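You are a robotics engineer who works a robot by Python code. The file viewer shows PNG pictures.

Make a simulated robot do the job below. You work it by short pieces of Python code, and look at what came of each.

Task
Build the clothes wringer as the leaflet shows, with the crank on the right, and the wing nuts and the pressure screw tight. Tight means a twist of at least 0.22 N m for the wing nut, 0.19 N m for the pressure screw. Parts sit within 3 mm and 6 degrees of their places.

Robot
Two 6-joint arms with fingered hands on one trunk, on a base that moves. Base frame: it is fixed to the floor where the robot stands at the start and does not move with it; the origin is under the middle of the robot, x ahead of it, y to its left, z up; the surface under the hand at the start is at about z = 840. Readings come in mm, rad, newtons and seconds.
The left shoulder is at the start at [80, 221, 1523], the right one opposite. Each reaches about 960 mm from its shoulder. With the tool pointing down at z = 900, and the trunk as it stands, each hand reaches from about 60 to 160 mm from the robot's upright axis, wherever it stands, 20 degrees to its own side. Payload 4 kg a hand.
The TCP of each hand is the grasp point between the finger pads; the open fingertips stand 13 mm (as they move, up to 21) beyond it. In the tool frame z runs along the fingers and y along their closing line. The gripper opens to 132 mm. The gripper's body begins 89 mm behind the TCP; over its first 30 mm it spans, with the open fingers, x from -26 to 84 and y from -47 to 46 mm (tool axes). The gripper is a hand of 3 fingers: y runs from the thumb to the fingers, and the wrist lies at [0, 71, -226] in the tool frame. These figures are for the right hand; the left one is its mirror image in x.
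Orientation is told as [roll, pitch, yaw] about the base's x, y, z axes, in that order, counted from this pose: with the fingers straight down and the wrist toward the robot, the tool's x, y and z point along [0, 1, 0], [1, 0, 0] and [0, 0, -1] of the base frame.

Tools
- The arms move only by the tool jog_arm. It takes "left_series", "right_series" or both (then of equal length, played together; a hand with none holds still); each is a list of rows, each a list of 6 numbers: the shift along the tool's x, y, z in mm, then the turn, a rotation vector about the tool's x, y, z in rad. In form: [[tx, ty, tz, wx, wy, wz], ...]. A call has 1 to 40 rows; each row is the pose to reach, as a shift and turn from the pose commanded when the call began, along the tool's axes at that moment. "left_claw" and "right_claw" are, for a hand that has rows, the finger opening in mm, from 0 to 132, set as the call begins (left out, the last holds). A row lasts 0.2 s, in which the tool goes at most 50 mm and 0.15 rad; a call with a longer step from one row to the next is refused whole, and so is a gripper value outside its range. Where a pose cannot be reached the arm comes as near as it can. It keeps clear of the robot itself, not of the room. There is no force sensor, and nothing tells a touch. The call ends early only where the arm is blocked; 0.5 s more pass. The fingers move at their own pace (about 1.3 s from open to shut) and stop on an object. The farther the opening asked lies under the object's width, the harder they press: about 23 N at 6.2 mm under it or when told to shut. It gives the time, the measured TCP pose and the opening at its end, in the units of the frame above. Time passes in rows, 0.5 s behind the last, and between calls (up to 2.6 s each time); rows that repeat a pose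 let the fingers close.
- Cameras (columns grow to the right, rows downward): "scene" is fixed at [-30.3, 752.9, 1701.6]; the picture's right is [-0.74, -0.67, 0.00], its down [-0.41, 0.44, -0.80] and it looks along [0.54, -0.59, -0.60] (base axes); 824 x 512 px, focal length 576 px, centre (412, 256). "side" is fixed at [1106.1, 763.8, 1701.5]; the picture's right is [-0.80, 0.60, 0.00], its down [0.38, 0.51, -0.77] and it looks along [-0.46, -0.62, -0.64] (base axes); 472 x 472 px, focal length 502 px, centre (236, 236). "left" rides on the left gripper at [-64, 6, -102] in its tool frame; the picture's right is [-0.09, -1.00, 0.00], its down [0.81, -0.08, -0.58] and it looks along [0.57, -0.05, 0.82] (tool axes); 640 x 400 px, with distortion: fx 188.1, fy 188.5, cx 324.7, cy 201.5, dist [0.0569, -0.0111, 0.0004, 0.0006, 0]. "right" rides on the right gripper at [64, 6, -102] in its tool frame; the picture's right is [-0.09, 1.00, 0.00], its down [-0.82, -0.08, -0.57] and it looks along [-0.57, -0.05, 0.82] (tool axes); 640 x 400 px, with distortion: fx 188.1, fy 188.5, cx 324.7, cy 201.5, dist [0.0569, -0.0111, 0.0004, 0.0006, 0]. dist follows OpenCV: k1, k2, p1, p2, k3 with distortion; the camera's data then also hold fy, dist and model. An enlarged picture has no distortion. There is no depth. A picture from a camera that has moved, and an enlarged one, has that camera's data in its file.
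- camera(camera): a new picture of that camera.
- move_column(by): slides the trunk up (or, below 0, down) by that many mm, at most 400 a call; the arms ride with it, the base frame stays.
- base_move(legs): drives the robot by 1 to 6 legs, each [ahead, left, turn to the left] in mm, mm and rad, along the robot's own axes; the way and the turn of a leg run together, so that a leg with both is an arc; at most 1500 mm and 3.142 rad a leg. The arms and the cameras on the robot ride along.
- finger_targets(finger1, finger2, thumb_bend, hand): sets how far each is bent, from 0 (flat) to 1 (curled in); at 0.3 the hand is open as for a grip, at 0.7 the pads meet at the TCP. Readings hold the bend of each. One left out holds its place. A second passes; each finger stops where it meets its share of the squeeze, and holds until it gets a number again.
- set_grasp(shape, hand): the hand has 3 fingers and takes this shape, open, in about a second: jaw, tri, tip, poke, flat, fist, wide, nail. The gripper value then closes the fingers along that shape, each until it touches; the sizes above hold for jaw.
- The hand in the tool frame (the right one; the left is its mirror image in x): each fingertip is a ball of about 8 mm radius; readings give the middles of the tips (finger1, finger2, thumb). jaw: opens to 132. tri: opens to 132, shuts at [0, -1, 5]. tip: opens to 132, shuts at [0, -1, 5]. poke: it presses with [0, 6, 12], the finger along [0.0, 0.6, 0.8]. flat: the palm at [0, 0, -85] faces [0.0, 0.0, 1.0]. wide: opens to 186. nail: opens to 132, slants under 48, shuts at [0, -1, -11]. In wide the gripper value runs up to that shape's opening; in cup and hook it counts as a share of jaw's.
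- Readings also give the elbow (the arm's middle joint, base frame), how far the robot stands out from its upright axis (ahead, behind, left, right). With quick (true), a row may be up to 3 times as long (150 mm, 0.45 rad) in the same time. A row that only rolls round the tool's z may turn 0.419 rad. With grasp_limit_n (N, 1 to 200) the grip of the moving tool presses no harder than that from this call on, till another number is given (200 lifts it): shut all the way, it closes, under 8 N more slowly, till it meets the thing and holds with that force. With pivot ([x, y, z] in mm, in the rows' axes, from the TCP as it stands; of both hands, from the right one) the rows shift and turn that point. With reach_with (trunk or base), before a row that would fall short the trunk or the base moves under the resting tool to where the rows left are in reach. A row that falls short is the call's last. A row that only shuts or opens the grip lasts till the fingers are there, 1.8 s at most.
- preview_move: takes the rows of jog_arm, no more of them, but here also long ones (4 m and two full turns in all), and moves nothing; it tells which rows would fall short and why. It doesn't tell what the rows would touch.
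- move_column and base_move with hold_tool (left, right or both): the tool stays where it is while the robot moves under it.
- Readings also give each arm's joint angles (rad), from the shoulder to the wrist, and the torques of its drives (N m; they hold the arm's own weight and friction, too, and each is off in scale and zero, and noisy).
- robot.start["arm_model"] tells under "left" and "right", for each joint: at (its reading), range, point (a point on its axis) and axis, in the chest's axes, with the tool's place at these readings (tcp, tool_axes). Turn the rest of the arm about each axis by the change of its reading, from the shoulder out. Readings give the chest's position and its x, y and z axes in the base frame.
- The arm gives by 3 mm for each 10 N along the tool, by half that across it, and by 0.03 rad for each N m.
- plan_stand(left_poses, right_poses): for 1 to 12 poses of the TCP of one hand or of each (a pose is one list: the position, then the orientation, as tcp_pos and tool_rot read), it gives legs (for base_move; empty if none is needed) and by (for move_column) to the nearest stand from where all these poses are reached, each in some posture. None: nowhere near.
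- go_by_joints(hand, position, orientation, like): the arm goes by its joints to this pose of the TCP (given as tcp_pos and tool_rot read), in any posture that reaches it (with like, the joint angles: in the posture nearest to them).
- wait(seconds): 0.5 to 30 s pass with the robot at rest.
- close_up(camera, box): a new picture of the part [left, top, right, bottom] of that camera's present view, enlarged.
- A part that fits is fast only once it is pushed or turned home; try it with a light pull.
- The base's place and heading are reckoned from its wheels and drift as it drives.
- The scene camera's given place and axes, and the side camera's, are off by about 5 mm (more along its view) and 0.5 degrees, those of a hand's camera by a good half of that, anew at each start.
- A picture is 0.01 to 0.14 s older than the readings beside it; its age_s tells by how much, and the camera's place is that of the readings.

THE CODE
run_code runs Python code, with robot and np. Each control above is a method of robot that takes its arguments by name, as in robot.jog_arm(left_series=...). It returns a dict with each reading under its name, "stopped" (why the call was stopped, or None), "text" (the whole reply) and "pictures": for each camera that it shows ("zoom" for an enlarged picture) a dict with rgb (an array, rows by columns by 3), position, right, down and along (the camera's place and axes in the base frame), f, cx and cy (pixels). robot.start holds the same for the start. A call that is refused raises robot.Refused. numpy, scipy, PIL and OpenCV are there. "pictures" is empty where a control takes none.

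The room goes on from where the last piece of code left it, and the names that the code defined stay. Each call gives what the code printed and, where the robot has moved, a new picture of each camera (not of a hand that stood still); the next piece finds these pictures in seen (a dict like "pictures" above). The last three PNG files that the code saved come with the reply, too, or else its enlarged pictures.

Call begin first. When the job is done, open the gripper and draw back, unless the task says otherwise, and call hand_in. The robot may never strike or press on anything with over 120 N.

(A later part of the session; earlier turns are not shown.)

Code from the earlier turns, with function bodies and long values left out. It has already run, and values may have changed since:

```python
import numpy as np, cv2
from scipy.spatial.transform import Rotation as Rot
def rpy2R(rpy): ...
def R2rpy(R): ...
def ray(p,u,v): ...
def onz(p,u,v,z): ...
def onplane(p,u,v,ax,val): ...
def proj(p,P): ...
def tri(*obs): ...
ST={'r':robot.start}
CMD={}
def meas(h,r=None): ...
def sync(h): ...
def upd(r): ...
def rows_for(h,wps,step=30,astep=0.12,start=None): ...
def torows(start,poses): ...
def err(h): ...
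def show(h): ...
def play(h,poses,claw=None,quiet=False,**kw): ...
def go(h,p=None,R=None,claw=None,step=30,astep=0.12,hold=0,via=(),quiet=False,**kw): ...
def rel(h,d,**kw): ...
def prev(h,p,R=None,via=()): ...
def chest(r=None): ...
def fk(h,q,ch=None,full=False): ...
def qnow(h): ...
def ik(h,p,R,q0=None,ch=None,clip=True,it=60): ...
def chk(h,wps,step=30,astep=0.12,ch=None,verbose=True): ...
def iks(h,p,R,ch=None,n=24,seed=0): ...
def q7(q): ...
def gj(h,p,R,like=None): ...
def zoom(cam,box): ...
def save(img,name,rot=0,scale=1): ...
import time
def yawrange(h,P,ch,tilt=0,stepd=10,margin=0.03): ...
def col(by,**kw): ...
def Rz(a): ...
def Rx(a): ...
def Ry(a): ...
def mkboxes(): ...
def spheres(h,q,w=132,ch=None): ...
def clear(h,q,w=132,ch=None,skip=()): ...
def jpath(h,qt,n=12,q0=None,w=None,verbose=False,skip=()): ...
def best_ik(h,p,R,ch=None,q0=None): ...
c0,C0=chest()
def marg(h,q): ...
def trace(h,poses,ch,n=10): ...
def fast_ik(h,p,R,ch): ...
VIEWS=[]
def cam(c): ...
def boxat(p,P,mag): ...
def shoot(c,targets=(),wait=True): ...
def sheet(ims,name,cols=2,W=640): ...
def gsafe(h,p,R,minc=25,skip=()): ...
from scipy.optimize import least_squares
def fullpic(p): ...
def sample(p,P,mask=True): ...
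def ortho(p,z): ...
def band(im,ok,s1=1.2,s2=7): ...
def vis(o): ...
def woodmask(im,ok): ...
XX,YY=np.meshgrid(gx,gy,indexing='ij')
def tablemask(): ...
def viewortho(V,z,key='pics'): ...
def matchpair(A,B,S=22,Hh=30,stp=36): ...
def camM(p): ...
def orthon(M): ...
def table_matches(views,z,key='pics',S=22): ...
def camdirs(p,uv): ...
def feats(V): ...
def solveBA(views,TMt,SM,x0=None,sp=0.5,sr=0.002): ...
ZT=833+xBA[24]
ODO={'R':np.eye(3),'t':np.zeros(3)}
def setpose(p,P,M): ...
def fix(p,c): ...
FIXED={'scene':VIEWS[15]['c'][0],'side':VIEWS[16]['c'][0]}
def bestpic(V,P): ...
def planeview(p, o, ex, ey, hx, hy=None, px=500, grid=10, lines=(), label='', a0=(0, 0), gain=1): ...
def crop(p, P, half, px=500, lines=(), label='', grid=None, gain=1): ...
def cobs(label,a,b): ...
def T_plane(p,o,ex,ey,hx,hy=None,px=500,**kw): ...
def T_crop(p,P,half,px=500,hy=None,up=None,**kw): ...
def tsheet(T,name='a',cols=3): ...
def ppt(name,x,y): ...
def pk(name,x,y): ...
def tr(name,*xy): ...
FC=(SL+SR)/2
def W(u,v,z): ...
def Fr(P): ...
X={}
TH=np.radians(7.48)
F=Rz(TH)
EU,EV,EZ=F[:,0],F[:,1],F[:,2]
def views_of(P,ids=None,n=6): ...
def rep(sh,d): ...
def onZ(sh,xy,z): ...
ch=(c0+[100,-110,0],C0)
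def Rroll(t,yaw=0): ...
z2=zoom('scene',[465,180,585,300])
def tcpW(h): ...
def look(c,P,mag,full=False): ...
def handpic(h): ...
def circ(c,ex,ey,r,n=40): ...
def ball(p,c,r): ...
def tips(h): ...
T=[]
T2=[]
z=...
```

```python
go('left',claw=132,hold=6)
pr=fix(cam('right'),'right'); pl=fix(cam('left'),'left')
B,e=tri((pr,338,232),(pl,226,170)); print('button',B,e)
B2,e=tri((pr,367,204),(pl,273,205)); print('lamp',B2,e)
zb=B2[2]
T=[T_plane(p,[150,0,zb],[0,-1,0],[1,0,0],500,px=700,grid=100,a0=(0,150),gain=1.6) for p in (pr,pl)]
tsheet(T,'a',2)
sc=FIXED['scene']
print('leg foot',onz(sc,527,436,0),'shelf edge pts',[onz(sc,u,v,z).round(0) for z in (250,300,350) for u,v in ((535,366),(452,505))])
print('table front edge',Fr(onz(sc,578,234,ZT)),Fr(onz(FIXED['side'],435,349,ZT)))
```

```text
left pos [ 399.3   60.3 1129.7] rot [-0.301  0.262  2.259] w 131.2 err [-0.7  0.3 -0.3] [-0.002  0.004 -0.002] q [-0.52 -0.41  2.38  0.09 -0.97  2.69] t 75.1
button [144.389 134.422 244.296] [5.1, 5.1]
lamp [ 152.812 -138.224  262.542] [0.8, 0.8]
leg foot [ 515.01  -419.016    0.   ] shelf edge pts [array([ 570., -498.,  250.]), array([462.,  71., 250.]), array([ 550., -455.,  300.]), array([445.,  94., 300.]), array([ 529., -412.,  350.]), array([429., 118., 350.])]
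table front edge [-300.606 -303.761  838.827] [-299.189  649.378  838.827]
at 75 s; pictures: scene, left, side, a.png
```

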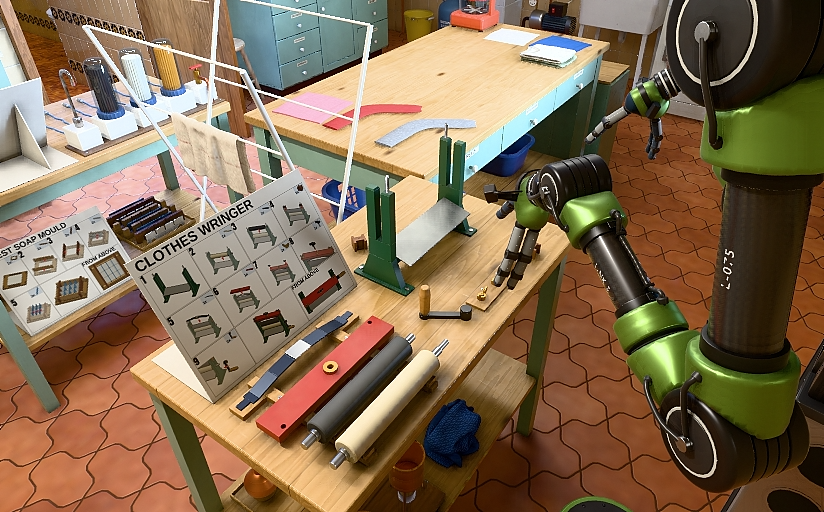

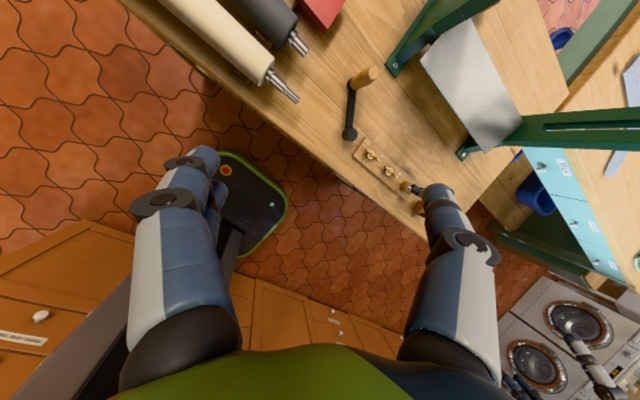

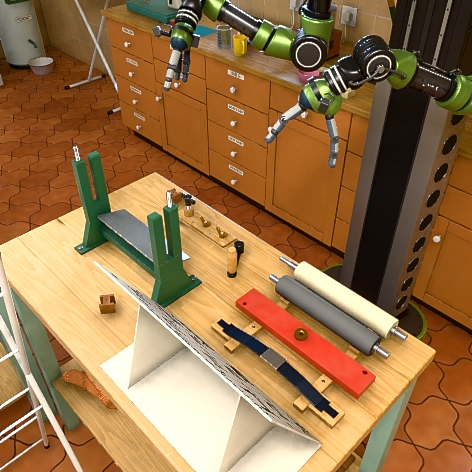

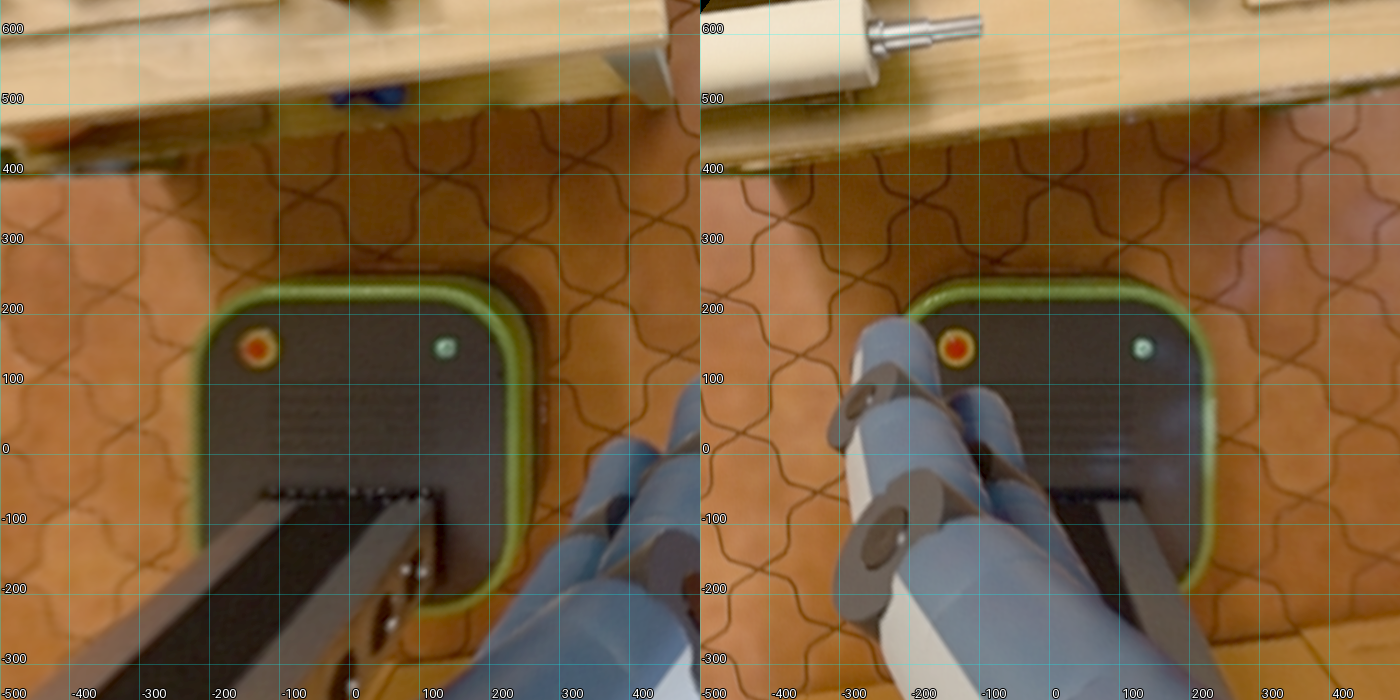

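```python
t=time.time(); num=0;den=0
for V in VIEWS:
    o=viewortho(V,ZT,'c'); w=o['ok']*(o['res']<2.0)/np.maximum(o['res'],0.6)**2; num=num+o['b']*w; den=den+w
REF=dict(b=(num/(den+1e-6)).astype(np.float32),ok=den>0.2,res=np.ones_like(num,np.float32)); print(time.time()-t)
save(np.clip(128+REF['b']*2000,0,255)[::-1,::-1],'a.png')
def pnp(pics,S=22,verbose=True):
    # true camera pose from the table grain; pics: corrected pictures of one pose
    for it,s in enumerate((S,6)):
        o=viewortho(dict(c=pics),ZT,'c'); M=matchpair(REF,o,s,stp=24)
        if len(M)<8: print('too few matches',len(M)); return None
        A=np.array([m[0] for m in M]);B=np.array([m[1] for m in M]);Wt=np.array([m[2] for m in M])
        C=pics[0]['position']; D=np.c_[B,np.full(len(B),ZT)]-C
        def res(x):
            d=Rot.from_rotvec(x[3:]/300).apply(D); c=C+x[:3]
            return np.einsum('nij,nj->ni',Wt,(c+d*((ZT-c[2])/d[:,2])[:,None])[:,:2]-A).ravel()
        x=np.zeros(6); x[:2]=np.median(A-B,0)
        for fs in (2,0.3): s_=least_squares(lambda x:np.r_[res(x),0.02*x[2],0.03*x[3:5]],x,loss='cauchy',f_scale=fs); x=s_.x
        dR=Rot.from_rotvec(x[3:]/300).as_matrix(); pics=[setpose(p,C+x[:3],dR@camM(p)) for p in pics]
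    r=res(x); sd=np.sqrt(np.diag(np.linalg.inv(s_.jac.T@s_.jac)))*0.2
    if verbose: print('pnp n',len(M),'med',np.median(np.abs(r)).round(2),'sd',sd.round(2))
    return pics
def locate(h,targets=(),S=22,verbose=True):
    upd(robot.wait(seconds=0.6)); p=fix(cam(h),h); pics=[p]+[fix(zoom(h,boxat(p,P,m)),h) for P,m in targets]
    q=pnp(pics,S,verbose)
    if q is None: return None
    dR=camM(q[0])@camM(p).T; tp,tR=tcpW(h); true=(q[0]['position']+dR@(tp-p['position']),dR@tR)
    if verbose: print(h,'true-believed TCP',(true[0]-tp).round(2),'rot',Rot.from_matrix(dR).as_rotvec().round(4))
    return dict(pics=q,true=true,rep=meas(h),h=h)
t=time.time(); a=locate('left',[([580,-50,ZT],2.2)]); b=locate('right',[([600,-300,ZT],2.2)]); print(time.time()-t)
```

```text
45.40375113487244
pnp n 244 med 0.05 sd [0.07 0.12 0.15 0.07 0.06 0.04]
left true-believed TCP [ 0.76  0.58 -0.18] rot [-0.001 -0.    -0.   ]
pnp n 214 med 0.05 sd [0.11 0.17 0.17 0.11 0.09 0.06]
right true-believed TCP [-0.06  0.92 -0.31] rot [-0.    -0.    -0.002]
18.378976821899414
at 76 s; pictures: scene, side, a.png
```

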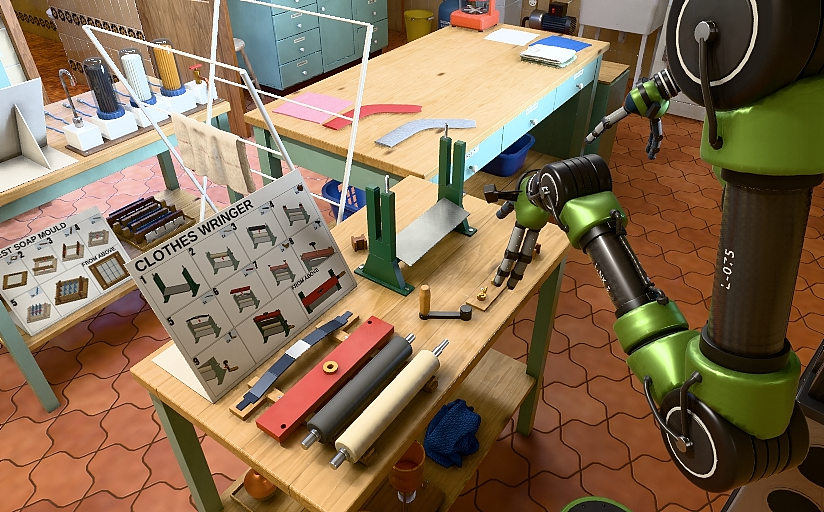

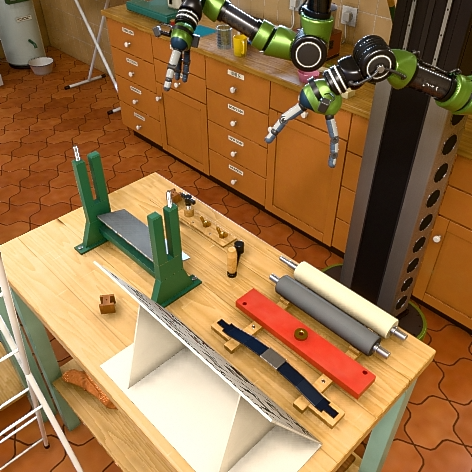

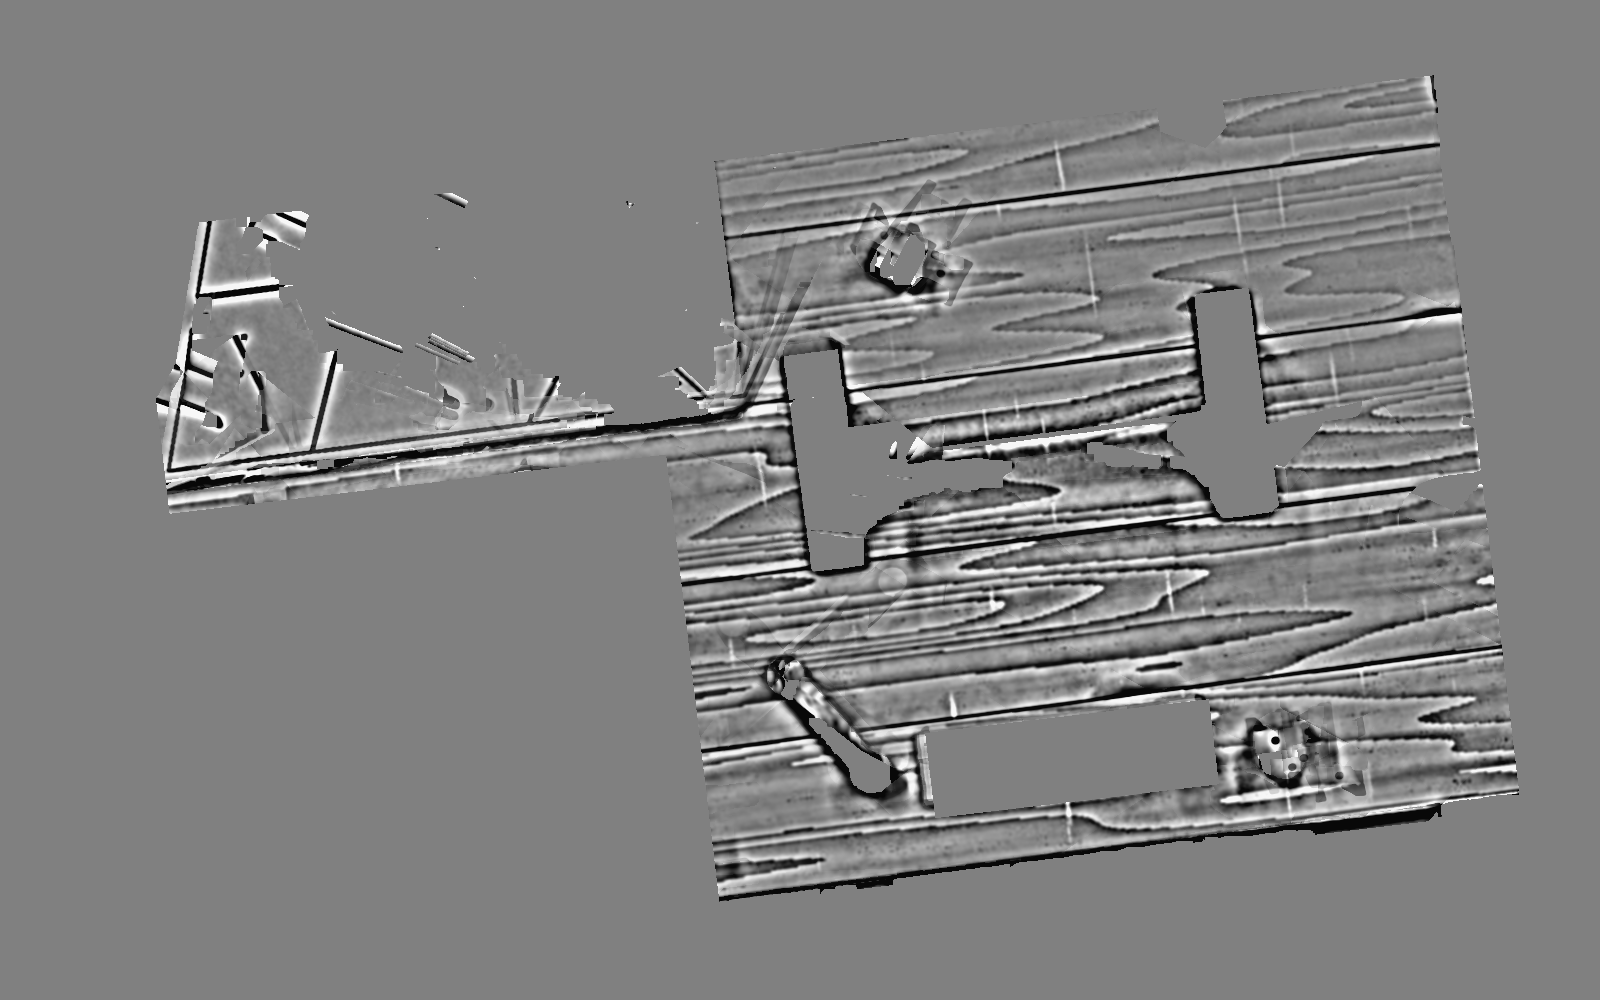

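```python
UU=(XX-FC[0])*F[0,0]+(YY-FC[1])*F[1,0]; VV=(XX-FC[0])*F[0,1]+(YY-FC[1])*F[1,1]
bad=(VV>200)|(UU<-292)|(np.hypot(UU-129,VV-76)<50)|(np.hypot(UU+241,VV+150)<55)|((VV>115)&(UU<-130)&(UU>-245))
REF['ok']&=~bad; REF['b'][bad]=0
def raw(h,r=None):
    r=r or ST['r']; return np.array(r[h+'_tcp_pos'],float), rpy2R(r[h+'_tool_rot'])
def meas(h,r=None):
    p,R=raw(h,r); return ODO['R']@p+ODO['t'],ODO['R']@R
tcpW=meas
def chest(r=None):
    r=r or ST['r']; return ODO['R']@np.array(r['chest position'],float)+ODO['t'],ODO['R']@np.array(r['chest axes'],float).T
def handpic(h):
    p,R=raw(h); a=robot.start['pictures'][h]; p0,Ra=raw(h,robot.start)
    return fix(setpose(a,p+R@Ra.T@(a['position']-p0),R@Ra.T@camM(a)),h)
def gj(h,p,R,like=None):
    pr=ODO['R'].T@(np.array(p,float)-ODO['t'])
    a=dict(hand=h,position=[float(x) for x in pr],orientation=[float(x) for x in R2rpy(ODO['R'].T@R)])
    if like is not None: a['like']=q7(like)
    r=upd(robot.go_by_joints(**a)); CMD[h]=(np.array(p,float),R)
    if r['stopped']: print('STOPPED',r['stopped']); sync(h)
    show(h); return r
def show(h):
    r=ST['r']; e,a=err(h); p,R=meas(h)
    print(h,'uvz',Fr(p).round(1),'rot',R2rpy(F.T@R).round(3),'w',r[h+'_width'],'err',(F.T@e).round(1),(F.T@a).round(3),'q',qnow(h).round(2),'t',r['clock'])
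def setodo(locs):
    # planar fit of the odometry error from located hands
    ang=np.mean([Rot.from_matrix(L['true'][1]@L['raw'][1].T).as_rotvec()[2] for L in locs]); R=Rz(ang)
    t=np.mean([L['true'][0]-R@L['raw'][0] for L in locs],0); t[2]=0
    for h in CMD:
        p,Q=CMD[h]; CMD[h]=(R@ODO['R'].T@(p-ODO['t'])+t,R@ODO['R'].T@Q)
    ODO['R'],ODO['t']=R,t; print('ODO',round(ang,4),t.round(2),'resid',[(L['true'][0]-R@L['raw'][0]-t).round(1) for L in locs])
_loc=locate
def locate(h,targets=(),S=22,verbose=True):
    L=_loc(h,targets,S,verbose)
    if L: L['raw']=raw(h); LOCS.append(L)
    return L
LOCS=[]
def drive(x,y,th=0.0):
    bx,by,bh=ST['r']['robot x, y, heading']; pr=ODO['R'].T@(np.array([x,y,0.])-ODO['t']); d=Rz(-bh)@(pr-[bx,by,0])
    dth=th-(bh+Rot.from_matrix(ODO['R']).as_rotvec()[2]); dth=0.0 if abs(dth)<0.02 else dth
    r=upd(robot.base_move(legs=[[float(d[0]),float(d[1]),float(dth)]])); sync('left');sync('right'); LOCS.clear()
    print('base',r['robot x, y, heading'],r['stopped']); return r
def mkboxes():
    B={}
    B['table']=(W(-20,175,ZT-20),F,np.array([280,478,20.]))
    for s,n in((1,'upL'),(-1,'upR')):
        B[n]=(W(0,s*145,963.5),F,np.array([32,10,125.])); B['stud'+n[-1]]=(W(-s*20,s*145,1107),F,np.array([4,4,20.]))
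    B['tray']=(W(-12,0,895),F,np.array([52,135,55.]))
    B['leaflet']=(W(73,408,962),F@Ry(0.36),np.array([4,210,135.]))
    B['parts']=(W(-140,435,870),F,np.array([135,178,32.]))
    B['crank']=(W(-148,191,880),F,np.array([13,13,43.]))
    B['screw']=(W(-225,-60,875),F,np.array([13,29,34.]))
    return B
BOX=mkboxes()
drive(140,-110)
a=locate('left',[([580,-50,ZT],2.2)]); b=locate('right',[([600,-300,ZT],2.2)]); setodo(LOCS)
```

```text
base [139.8, -109.3, -0.006] None
pnp n 185 med 0.04 sd [0.15 0.23 0.22 0.17 0.12 0.05]
left true-believed TCP [ 0.53  1.57 -0.58] rot [-0.    -0.001  0.002]
pnp n 242 med 0.04 sd [0.09 0.09 0.12 0.07 0.05 0.03]
right true-believed TCP [ 1.22  0.83 -0.96] rot [-0.002  0.001  0.003]
ODO 0.0024 [ 0.18 -0.1   0.  ] resid [array([ 0.2,  0.4, -0.6]), array([-0.2, -0.4, -1. ])]
at 80 s; pictures: scene, right, left, side, 144_zoom.png, 147_zoom.png
```

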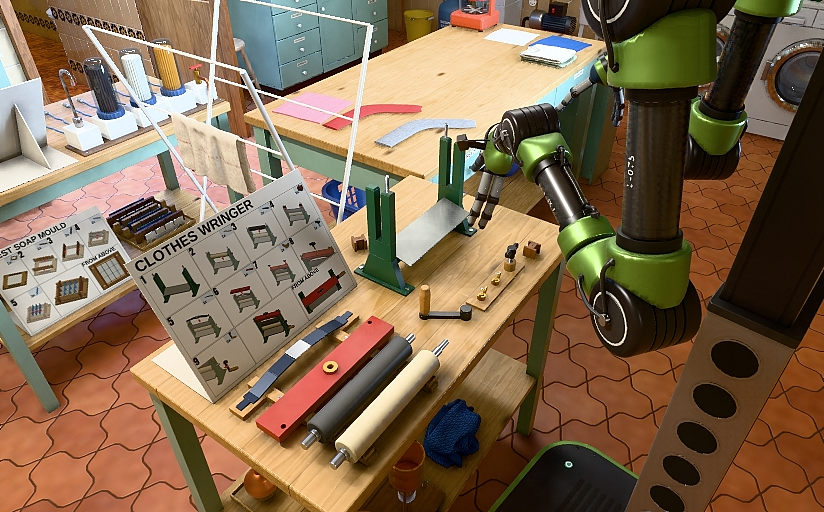

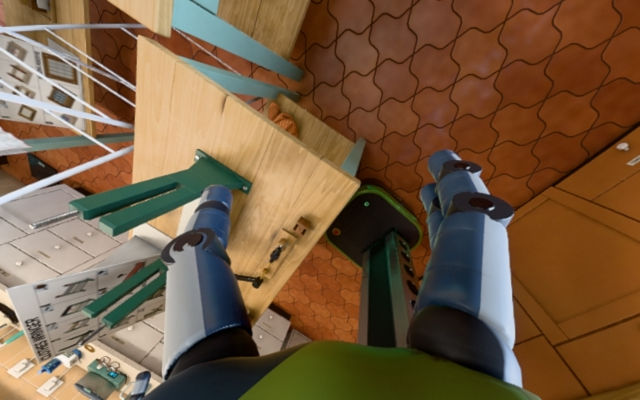

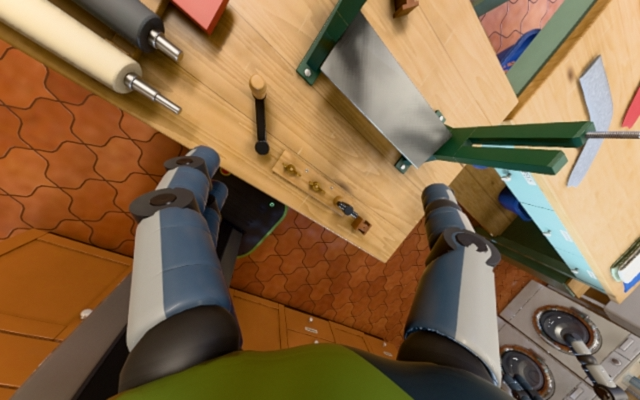

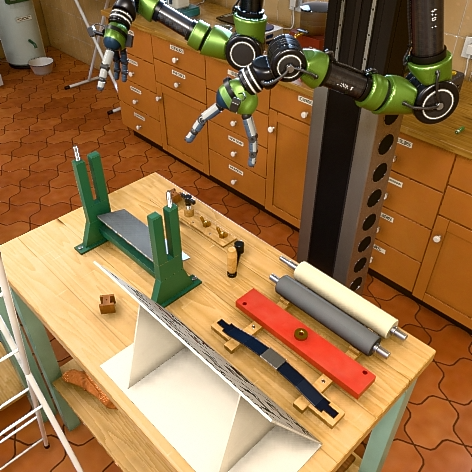

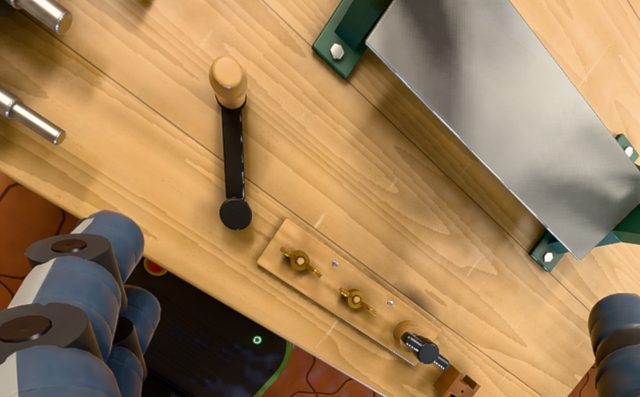

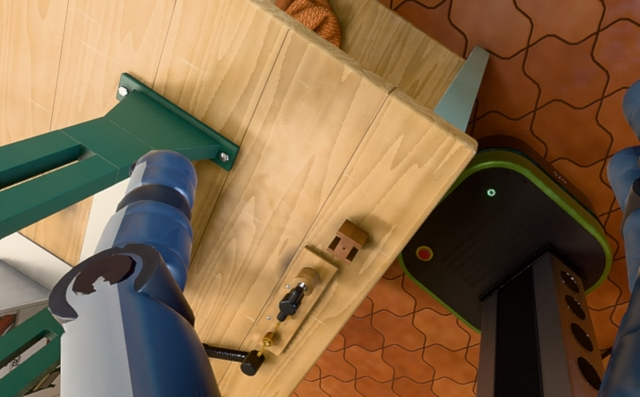

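```python
c0,C0=chest(); print(c0)
B1=np.array([876.7,-28.0,871.1]); a1=np.radians(62.8)
def Rg(yaw,beta=0,tilt=0):
    # yaw: direction of tool y; beta: lean about the closing line; tilt: lean about tool x
    return rpy2R([0,0,yaw])@Ry(beta)@Rx(tilt)
for dz in (-100,-180,-250,-320):
    for beta in (-0.3,-0.15,0,0.15,0.3):
        R=Rg(a1-np.pi,beta); ch=(c0+[0,0,dz],C0); s=''
        for P in (B1+[0,0,-6],B1+[0,0,140],W(-50,0,1020),W(-150,-130,900)):
            qs=fast_ik('right',P,R,ch)
            s+=(f' m{marg("right",qs[0]):.2f} e{qs[0][2]:.2f} {clear("right",qs[0],50,ch,skip=("table","other"))}|' if qs else ' -- |')
        print(dz,beta,R[:,2].round(2),s)
```

```text
[ 141.941 -109.269 1581.5  ]
-100 -0.3 [-0.26  0.14 -0.96]  -- | -- | m0.42 e1.46 (52, 'cam', 'upR')| m0.40 e1.52 (29, 'cam', 'upR')|
-100 -0.15 [-0.13  0.07 -0.99]  -- | -- | m0.46 e1.57 (54, 'finger', 'tray')| m0.49 e1.65 (34, 'cam', 'upR')|
-100 0 [ 0.  0. -1.]  -- | m0.41 e0.44 (73, 'finger', 'tray')| m0.53 e1.67 (56, 'finger', 'tray')| m0.60 e1.75 (43, 'cam', 'upR')|
-100 0.15 [ 0.13 -0.07 -0.99]  -- | m0.70 e0.74 (56, 'palm', 'upL')| m0.60 e1.76 (56, 'finger', 'tray')| m0.73 e1.82 (52, 'finger', 'tray')|
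-100 0.3 [ 0.26 -0.14 -0.96]  -- | m0.70 e0.89 (38, 'palm', 'upL')| m0.64 e1.82 (54, 'finger', 'tray')| m0.69 e1.87 (55, 'finger', 'tray')|
-180 -0.3 [-0.26  0.14 -0.96]  -- | -- | m0.26 e1.59 (52, 'cam', 'upR')| m0.24 e1.73 (29, 'cam', 'upR')|
-180 -0.15 [-0.13  0.07 -0.99]  -- | m0.42 e0.45 (74, 'finger', 'tray')| m0.30 e1.70 (54, 'finger', 'tray')| m0.31 e1.84 (34, 'cam', 'upR')|
-180 0 [ 0.  0. -1.]  -- | m0.64 e0.77 (73, 'finger', 'tray')| m0.34 e1.80 (56, 'finger', 'tray')| m0.41 e1.94 (43, 'cam', 'upR')|
-180 0.15 [ 0.13 -0.07 -0.99]  -- | m0.63 e0.95 (56, 'palm', 'upL')| m0.40 e1.88 (56, 'finger', 'tray')| m0.53 e2.02 (52, 'finger', 'tray')|
-180 0.3 [ 0.26 -0.14 -0.96]  m0.56 e0.60 (19, 'wrist', 'upL')| m0.64 e1.08 (38, 'palm', 'upL')| m0.49 e1.94 (54, 'finger', 'tray')| m0.49 e2.08 (55, 'finger', 'tray')|
-250 -0.3 [-0.26  0.14 -0.96]  -- | -- | m0.14 e1.66 (52, 'cam', 'upR')| m0.10 e1.86 (29, 'cam', 'upR')|
-250 -0.15 [-0.13  0.07 -0.99]  -- | m0.58 e0.66 (74, 'finger', 'tray')| m0.16 e1.77 (54, 'finger', 'tray')| m0.16 e1.98 (34, 'cam', 'upR')|
-250 0 [ 0.  0. -1.]  m0.44 e0.47 (39, 'finger', 'tray')| m0.56 e0.89 (73, 'finger', 'tray')| m0.19 e1.86 (56, 'finger', 'tray')| m0.24 e2.07 (43, 'cam', 'upR')|
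-250 0.15 [ 0.13 -0.07 -0.99]  m0.72 e0.75 (31, 'finger', 'tray')| m0.57 e1.05 (56, 'palm', 'upL')| m0.24 e1.95 (56, 'finger', 'tray')| m0.34 e2.16 (52, 'finger', 'tray')|
-250 0.3 [ 0.26 -0.14 -0.96]  m0.69 e0.90 (19, 'wrist', 'upL')| m0.60 e1.17 (38, 'palm', 'upL')| m0.30 e2.02 (54, 'finger', 'tray')| m0.34 e2.22 (55, 'finger', 'tray')|
-320 -0.3 [-0.26  0.14 -0.96]  -- | m0.28 e0.31 (75, 'finger', 'tray')| m0.03 e1.69 (45, 'elbow', 'screw')| -- |
-320 -0.15 [-0.13  0.07 -0.99]  m0.38 e0.42 (45, 'finger', 'tray')| m0.50 e0.73 (74, 'finger', 'tray')| m0.04 e1.79 (40, 'elbow', 'screw')| m0.01 e2.07 (34, 'cam', 'upR')|
-320 0 [ 0.  0. -1.]  m0.65 e0.76 (39, 'finger', 'tray')| m0.50 e0.94 (73, 'finger', 'tray')| m0.05 e1.89 (39, 'elbow', 'screw')| m0.07 e2.17 (43, 'cam', 'upR')|
-320 0.15 [ 0.13 -0.07 -0.99]  m0.64 e0.94 (31, 'finger', 'tray')| m0.53 e1.10 (56, 'palm', 'upL')| m0.08 e1.97 (43, 'elbow', 'screw')| m0.15 e2.26 (52, 'finger', 'tray')|
-320 0.3 [ 0.26 -0.14 -0.96]  m0.64 e1.07 (19, 'wrist', 'upL')| m0.57 e1.22 (38, 'palm', 'upL')| m0.13 e2.05 (52, 'elbow', 'screw')| m0.23 e2.34 (55, 'finger', 'tray')|
at 80 s; pictures: none, as the robot has not moved
```

```python
def gq(h,q,minc=25,skip=()):
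    q=np.array(q,float); P,Q=fk(h,q); c=jpath(h,q,skip=skip); print('to',Fr(P).round(0),c)
    if c[0]<minc: print('too near'); return False
    try: gj(h,P,Q,q); return True
    except robot.Refused as e: print('refused',e); return False
def colcheck(dz):
    c,C=chest()
    return [min((clear(h,qnow(h),ST['r'][h+'_width'],(c+[0,0,dz*s],C)) for s in (0.25,0.5,0.75,1)),key=lambda x:x[0]) for h in ('left','right')]
QPL=np.array([0.9,0.25,2.15,0.1,-1.0,2.4])
gq('left',QPL)
Rb1=Rg(a1-np.pi)
gsafe('right',W(-90,-10,1290),Rb1)
print(colcheck(-270))
```

```text
to [-107.  741. 1350.] (57, 'finger', 'studL')
left uvz [-105.9  740.6 1349.4] rot [-0.778  0.51  -3.037] w 131.2 err [ 0.7 -0.8 -1. ] [-0.001 -0.003 -0.003] q [ 0.91  0.24  2.18  0.11 -1.01  2.4 ] t 84.1
right uvz [ -91.3   -9.7 1291. ] rot [ 0.    -0.004 -2.178] w 131.9 err [-1.3  0.3  1. ] [-0.003  0.002 -0.002] q [-0.29  0.46  2.05  0.52 -1.94  2.67] t 87.1
[(83, 'elbow', 'parts'), (59, 'finger', 'tray')]
at 87 s; pictures: scene, right, left, side
```

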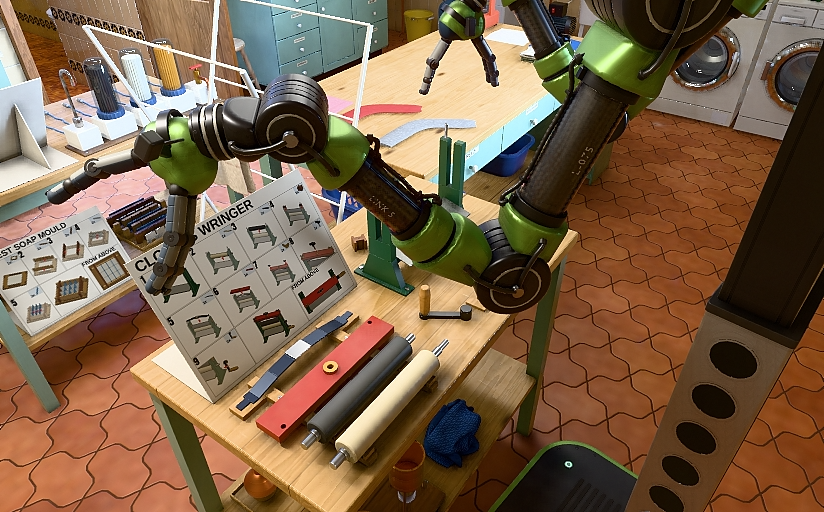

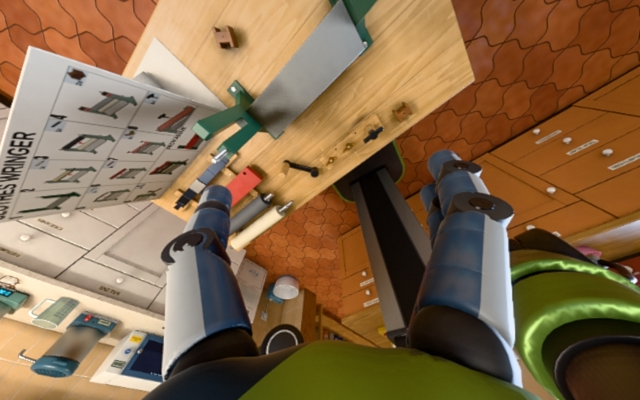

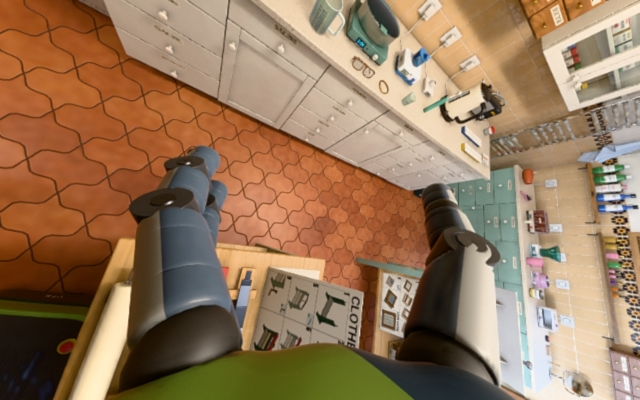

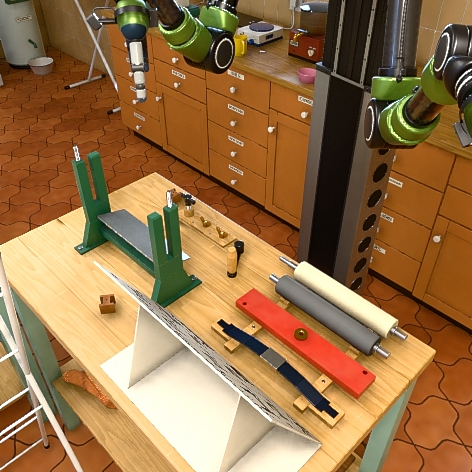

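```python
def pchk(h,wps,w=None,skip=(),step=25,astep=0.12):
    q=qnow(h);worst=0;m=9;c=(1e9,);w=ST['r'][h+'_width'] if w is None else w
    for p,R in rows_for(h,wps,step,astep):
        q,e=ik(h,p,R,q,it=25);worst=max(worst,e); m=min(m,marg(h,q)); cc=clear(h,q,w,skip=skip)
        if cc[0]<c[0]: c=cc
    print('pchk',h,'ik',round(worst,1),'margin',round(m,2),'clear',c,'q',q.round(2)); return worst<1 and m>0.01,c[0]
col(-270)
wp=[(W(0,10,1020),Rb1),(B1+[0,0,130],Rb1),(B1+[0,0,45],Rb1)]
ok,c=pchk('right',wp,w=60)
if ok and c>20:
    go('right',*wp[-1],via=wp[:-1],claw=60,step=25)
    L=locate('right',[(B1,3)])
    p=L['pics'][1]; tsheet([T_plane(p,B1,[0,-1,0],[1,0,0],40,grid=10,px=500),T_crop(look('side',B1,6),B1+[0,0,20],70)],'a',2)
```

```text
column None [-563.0, 277.0] [143.6, -106.2, 1314.0]
pchk right ik 0.0 margin 0.12 clear (45, 'finger', 'tray') q [-0.36  0.94  0.78  0.48 -1.21  2.36]
right uvz [129.3  76.6 914.8] rot [ 0.     0.002 -2.174] w 60.0 err [ 0.4  0.2 -1.3] [ 0.002 -0.001  0.002] q [-0.36  0.92  0.84  0.48 -1.23  2.37] t 94.4
pnp n 59 med 0.05 sd [0.3  0.25 0.19 0.31 0.5  0.14]
right true-believed TCP [ 0.8  -2.59  0.58] rot [-0.    -0.001  0.001]
at 95 s; pictures: scene, right, left, side, a.png
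```

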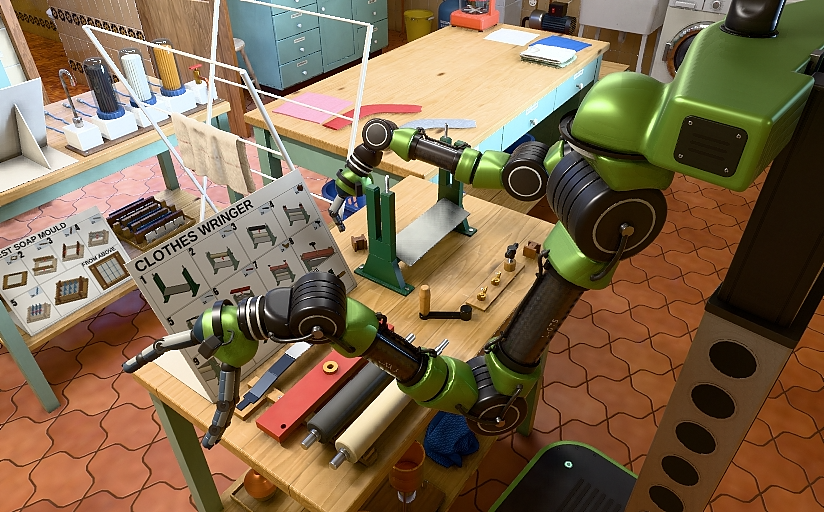

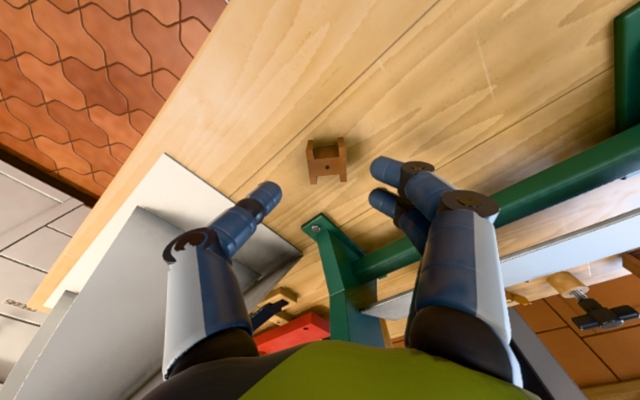

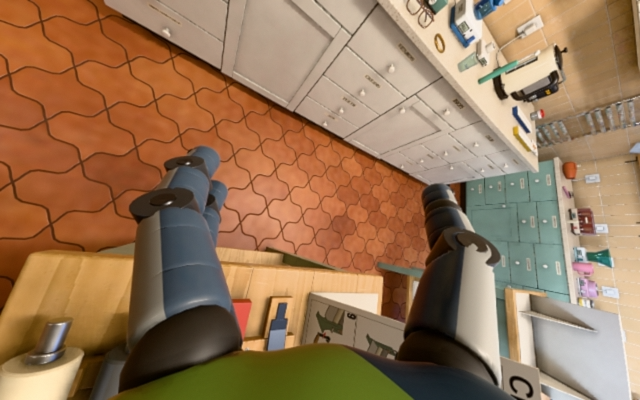

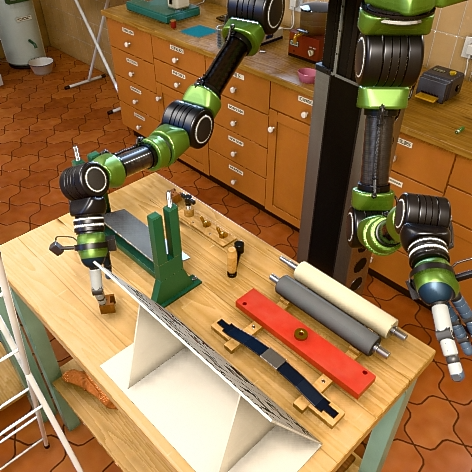

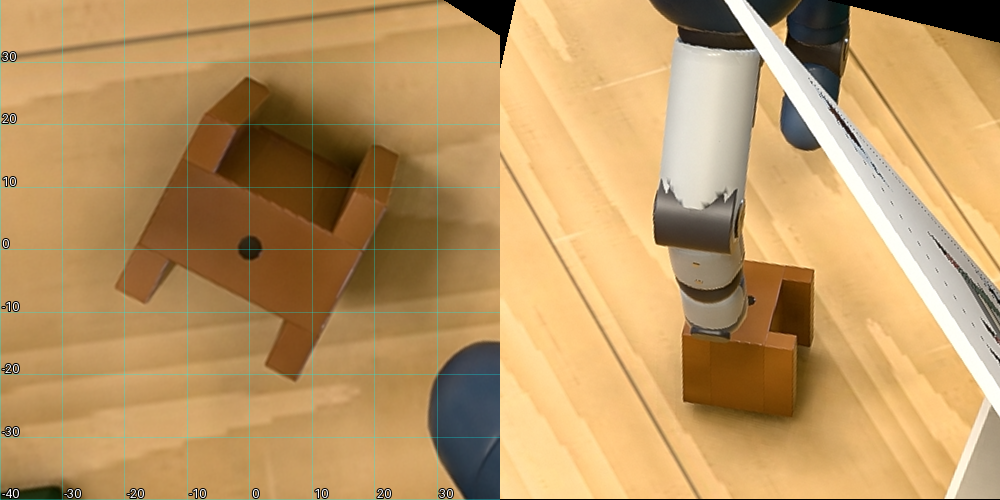

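```python
def adopt(L): CMD[L['h']]=L['true']
adopt(L)
go('right',B1+[0,0,20],Rb1,claw=50,step=15)
go('right',B1+[0,0,-8],Rb1,step=10)
go('right',claw=0,hold=3)
print(ST['r']['right_fingertips'])
go('right',B1+[0,0,40],step=12)
print(ST['r']['right_fingertips'])
p,R=meas('right'); z=look('right',p,3)
tsheet([T_plane(z,p+R@[0,0,-8],R[:,1],-R[:,0],40,grid=10,px=500),T_crop(look('side',p,6),p,70)],'a',2)
```

```text
right uvz [128.5  78.2 891.5] rot [ 0.     0.002 -2.174] w 50.0 err [-0.4  1.8  0.4] [ 0.002 -0.001  0.002] q [-0.37  0.91  0.8   0.48 -1.18  2.35] t 96.8
right uvz [127.1  79.  863.3] rot [-0.001  0.002 -2.175] w 50.0 err [-1.8  2.6  0.2] [ 0.002 -0.     0.001] q [-0.37  0.91  0.71  0.5  -1.11  2.3 ] t 97.8
right uvz [127.1  79.  863.1] rot [-0.001  0.002 -2.175] w 29.6 err [-1.8  2.6  0. ] [ 0.002 -0.     0.001] q [-0.37  0.91  0.71  0.5  -1.11  2.3 ] t 99.8
[[11.5, 22.7, 4.8], [-11.2, 22.8, 5.0], [0.2, -22.1, 3.7]]
right uvz [126.3  78.9 910.6] rot [-0.001  0.002 -2.175] w 29.6 err [-2.6  2.5 -0.5] [ 0.002 -0.     0.001] q [-0.37  0.91  0.85  0.47 -1.23  2.37] t 101.2
[[11.5, 22.7, 4.8], [-11.2, 22.8, 5.0], [0.2, -22.1, 3.7]]
at 101 s; pictures: scene, right, side, a.png
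```

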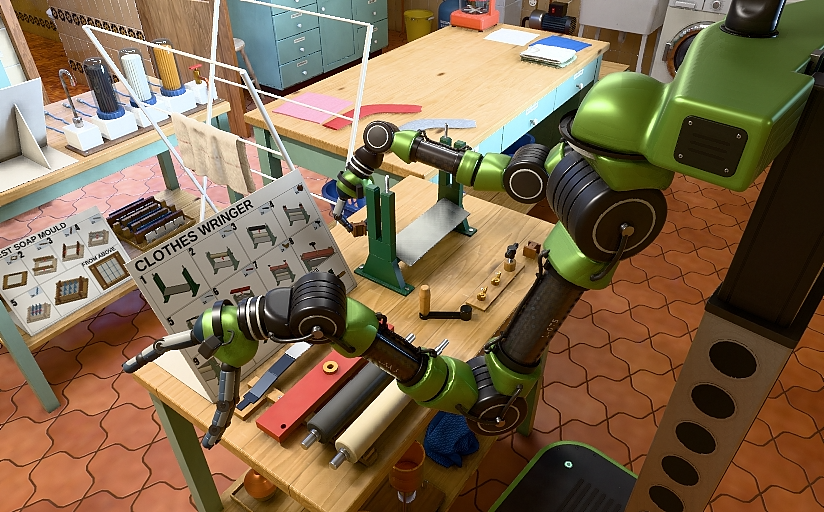

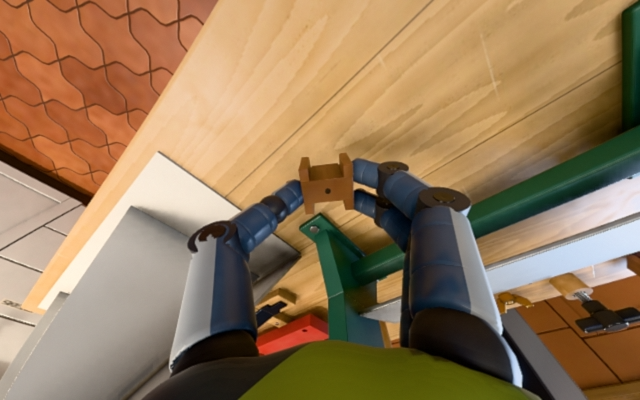

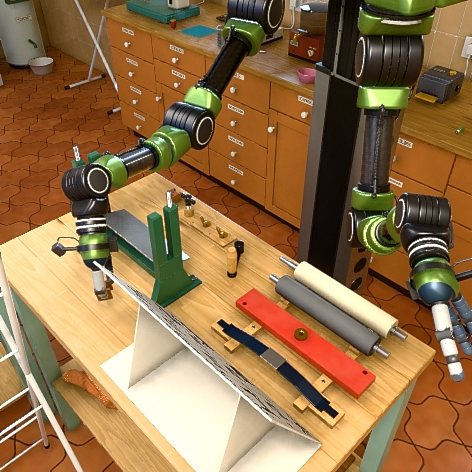

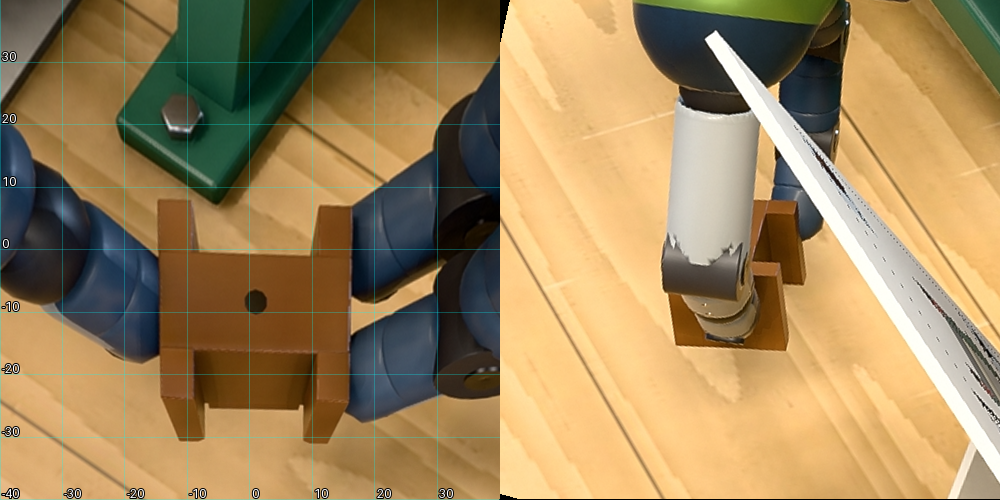

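```python
L=locate('right',[(p,3)])
p,R=L['true']; zs=look('scene',p,6); zd=look('side',p,6)
def boxlines(c,R,h):
    V=[np.array(c)+R@(np.array(h)*[a,b,d]) for a in(-1,1) for b in(-1,1) for d in(-1,1)]
    return [[V[i],V[j]] for i in range(8) for j in range(i+1,8) if bin(i^j).count('1')==1]
ln=boxlines(p+R@[0,0,8],R,[15.7,16.2,16.1])
tsheet([T_crop(q,p,40,520,lines=ln+[ball(q,p+R@np.array(t),8) for t in ST['r']['right_fingertips']],gain=1.4) for q in (L['pics'][1],zs,zd)],'a',3)
print(Fr(p))
```

```text
pnp n 53 med 0.03 sd [0.4  0.37 0.18 0.54 0.67 0.14]
right true-believed TCP [ 0.26 -1.62  1.14] rot [-0.001 -0.004 -0.001]
[126.463  77.304 911.742]
at 102 s; pictures: scene, side, a.png
```

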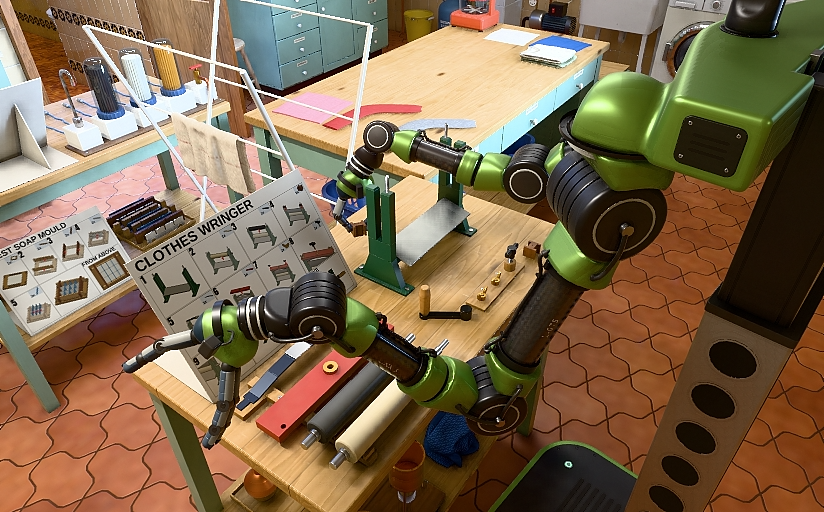

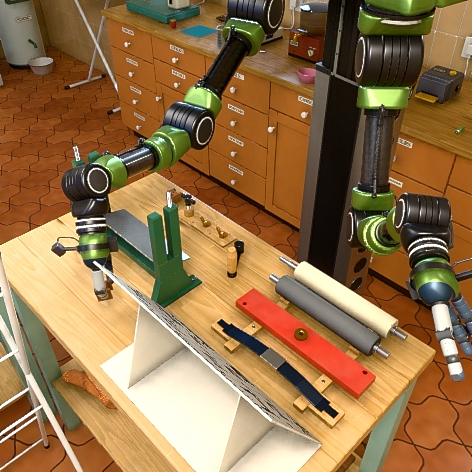

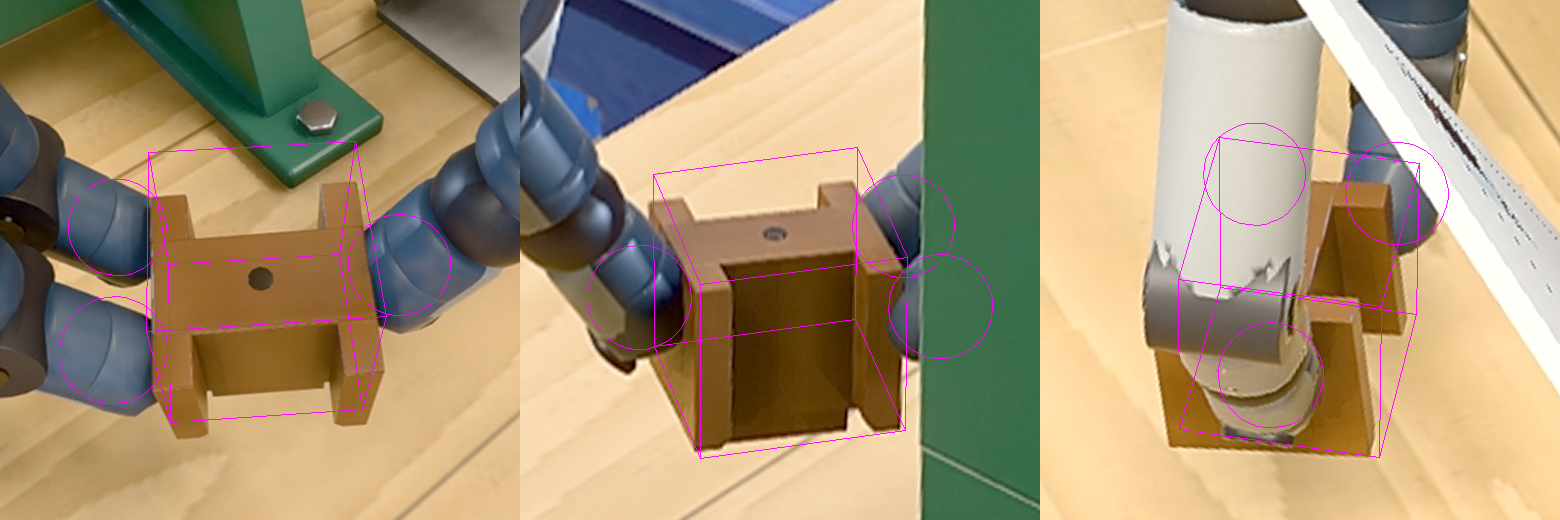

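```python
Xc,e=tr('a',(260,278),(775,234)); print(R.T@(Xc-p),e)
for nm,xy in (('thumb side far corner',[(357,182),(696,293),(1358,322)]),('finger side far corner',[(151,196),(904,269),(1383,184)])):
    Xc,e=tr('a',*xy); print(nm,R.T@(Xc-p),e)
```

```text
[ 4.425  0.29  -1.899] [0.0, 0.0]
thumb side far corner [-11.583 -16.003  -3.829] [0.4, 0.1, 0.4]
finger side far corner [-10.627  16.524  -2.982] [0.5, 0.5, 0.7]
at 102 s; pictures: none, as the robot has not moved
```

```python
adopt(L)
Rb=Rg(TH-np.pi/2)
wp=[(B1+[0,0,160],Rb1),(W(0,10,1030),Rb1),(W(-90,-10,1030),Rb1)]
ok,c=pchk('right',wp)
if ok and c>20:
    go('right',*wp[-1],via=wp[:-1],step=25)
    print(colcheck(270)); col(270)
    wp=[(W(-130,-20,1100),Rg(TH-1.9)),(W(-140,-20,950),Rb),(W(-140,-20,890),Rb)]
    ok,c=pchk('right',wp,skip=('table',))
```

```text
pchk right ik 0.0 margin 0.06 clear (45, 'finger', 'tray') q [-0.29  0.48  2.04  0.52 -1.95  2.67]
right uvz [ -89.1  -10.5 1032.6] rot [-0.003 -0.005 -2.178] w 29.3 err [ 0.9 -0.5  2.6] [-0.002  0.005 -0.002] q [-0.29  0.48  2.05  0.52 -1.96  2.68] t 105.4
[(121, 'elbow', 'parts'), (110, 'finger', 'upR')]
column None [-833.0, 7.0] [143.7, -105.2, 1580.6]
pchk right ik 0.0 margin 0.09 clear (27, 'cam', 'tray') q [-0.24  0.16  1.23  0.71 -1.36  1.53]
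at 109 s; pictures: scene, right, left, side
```

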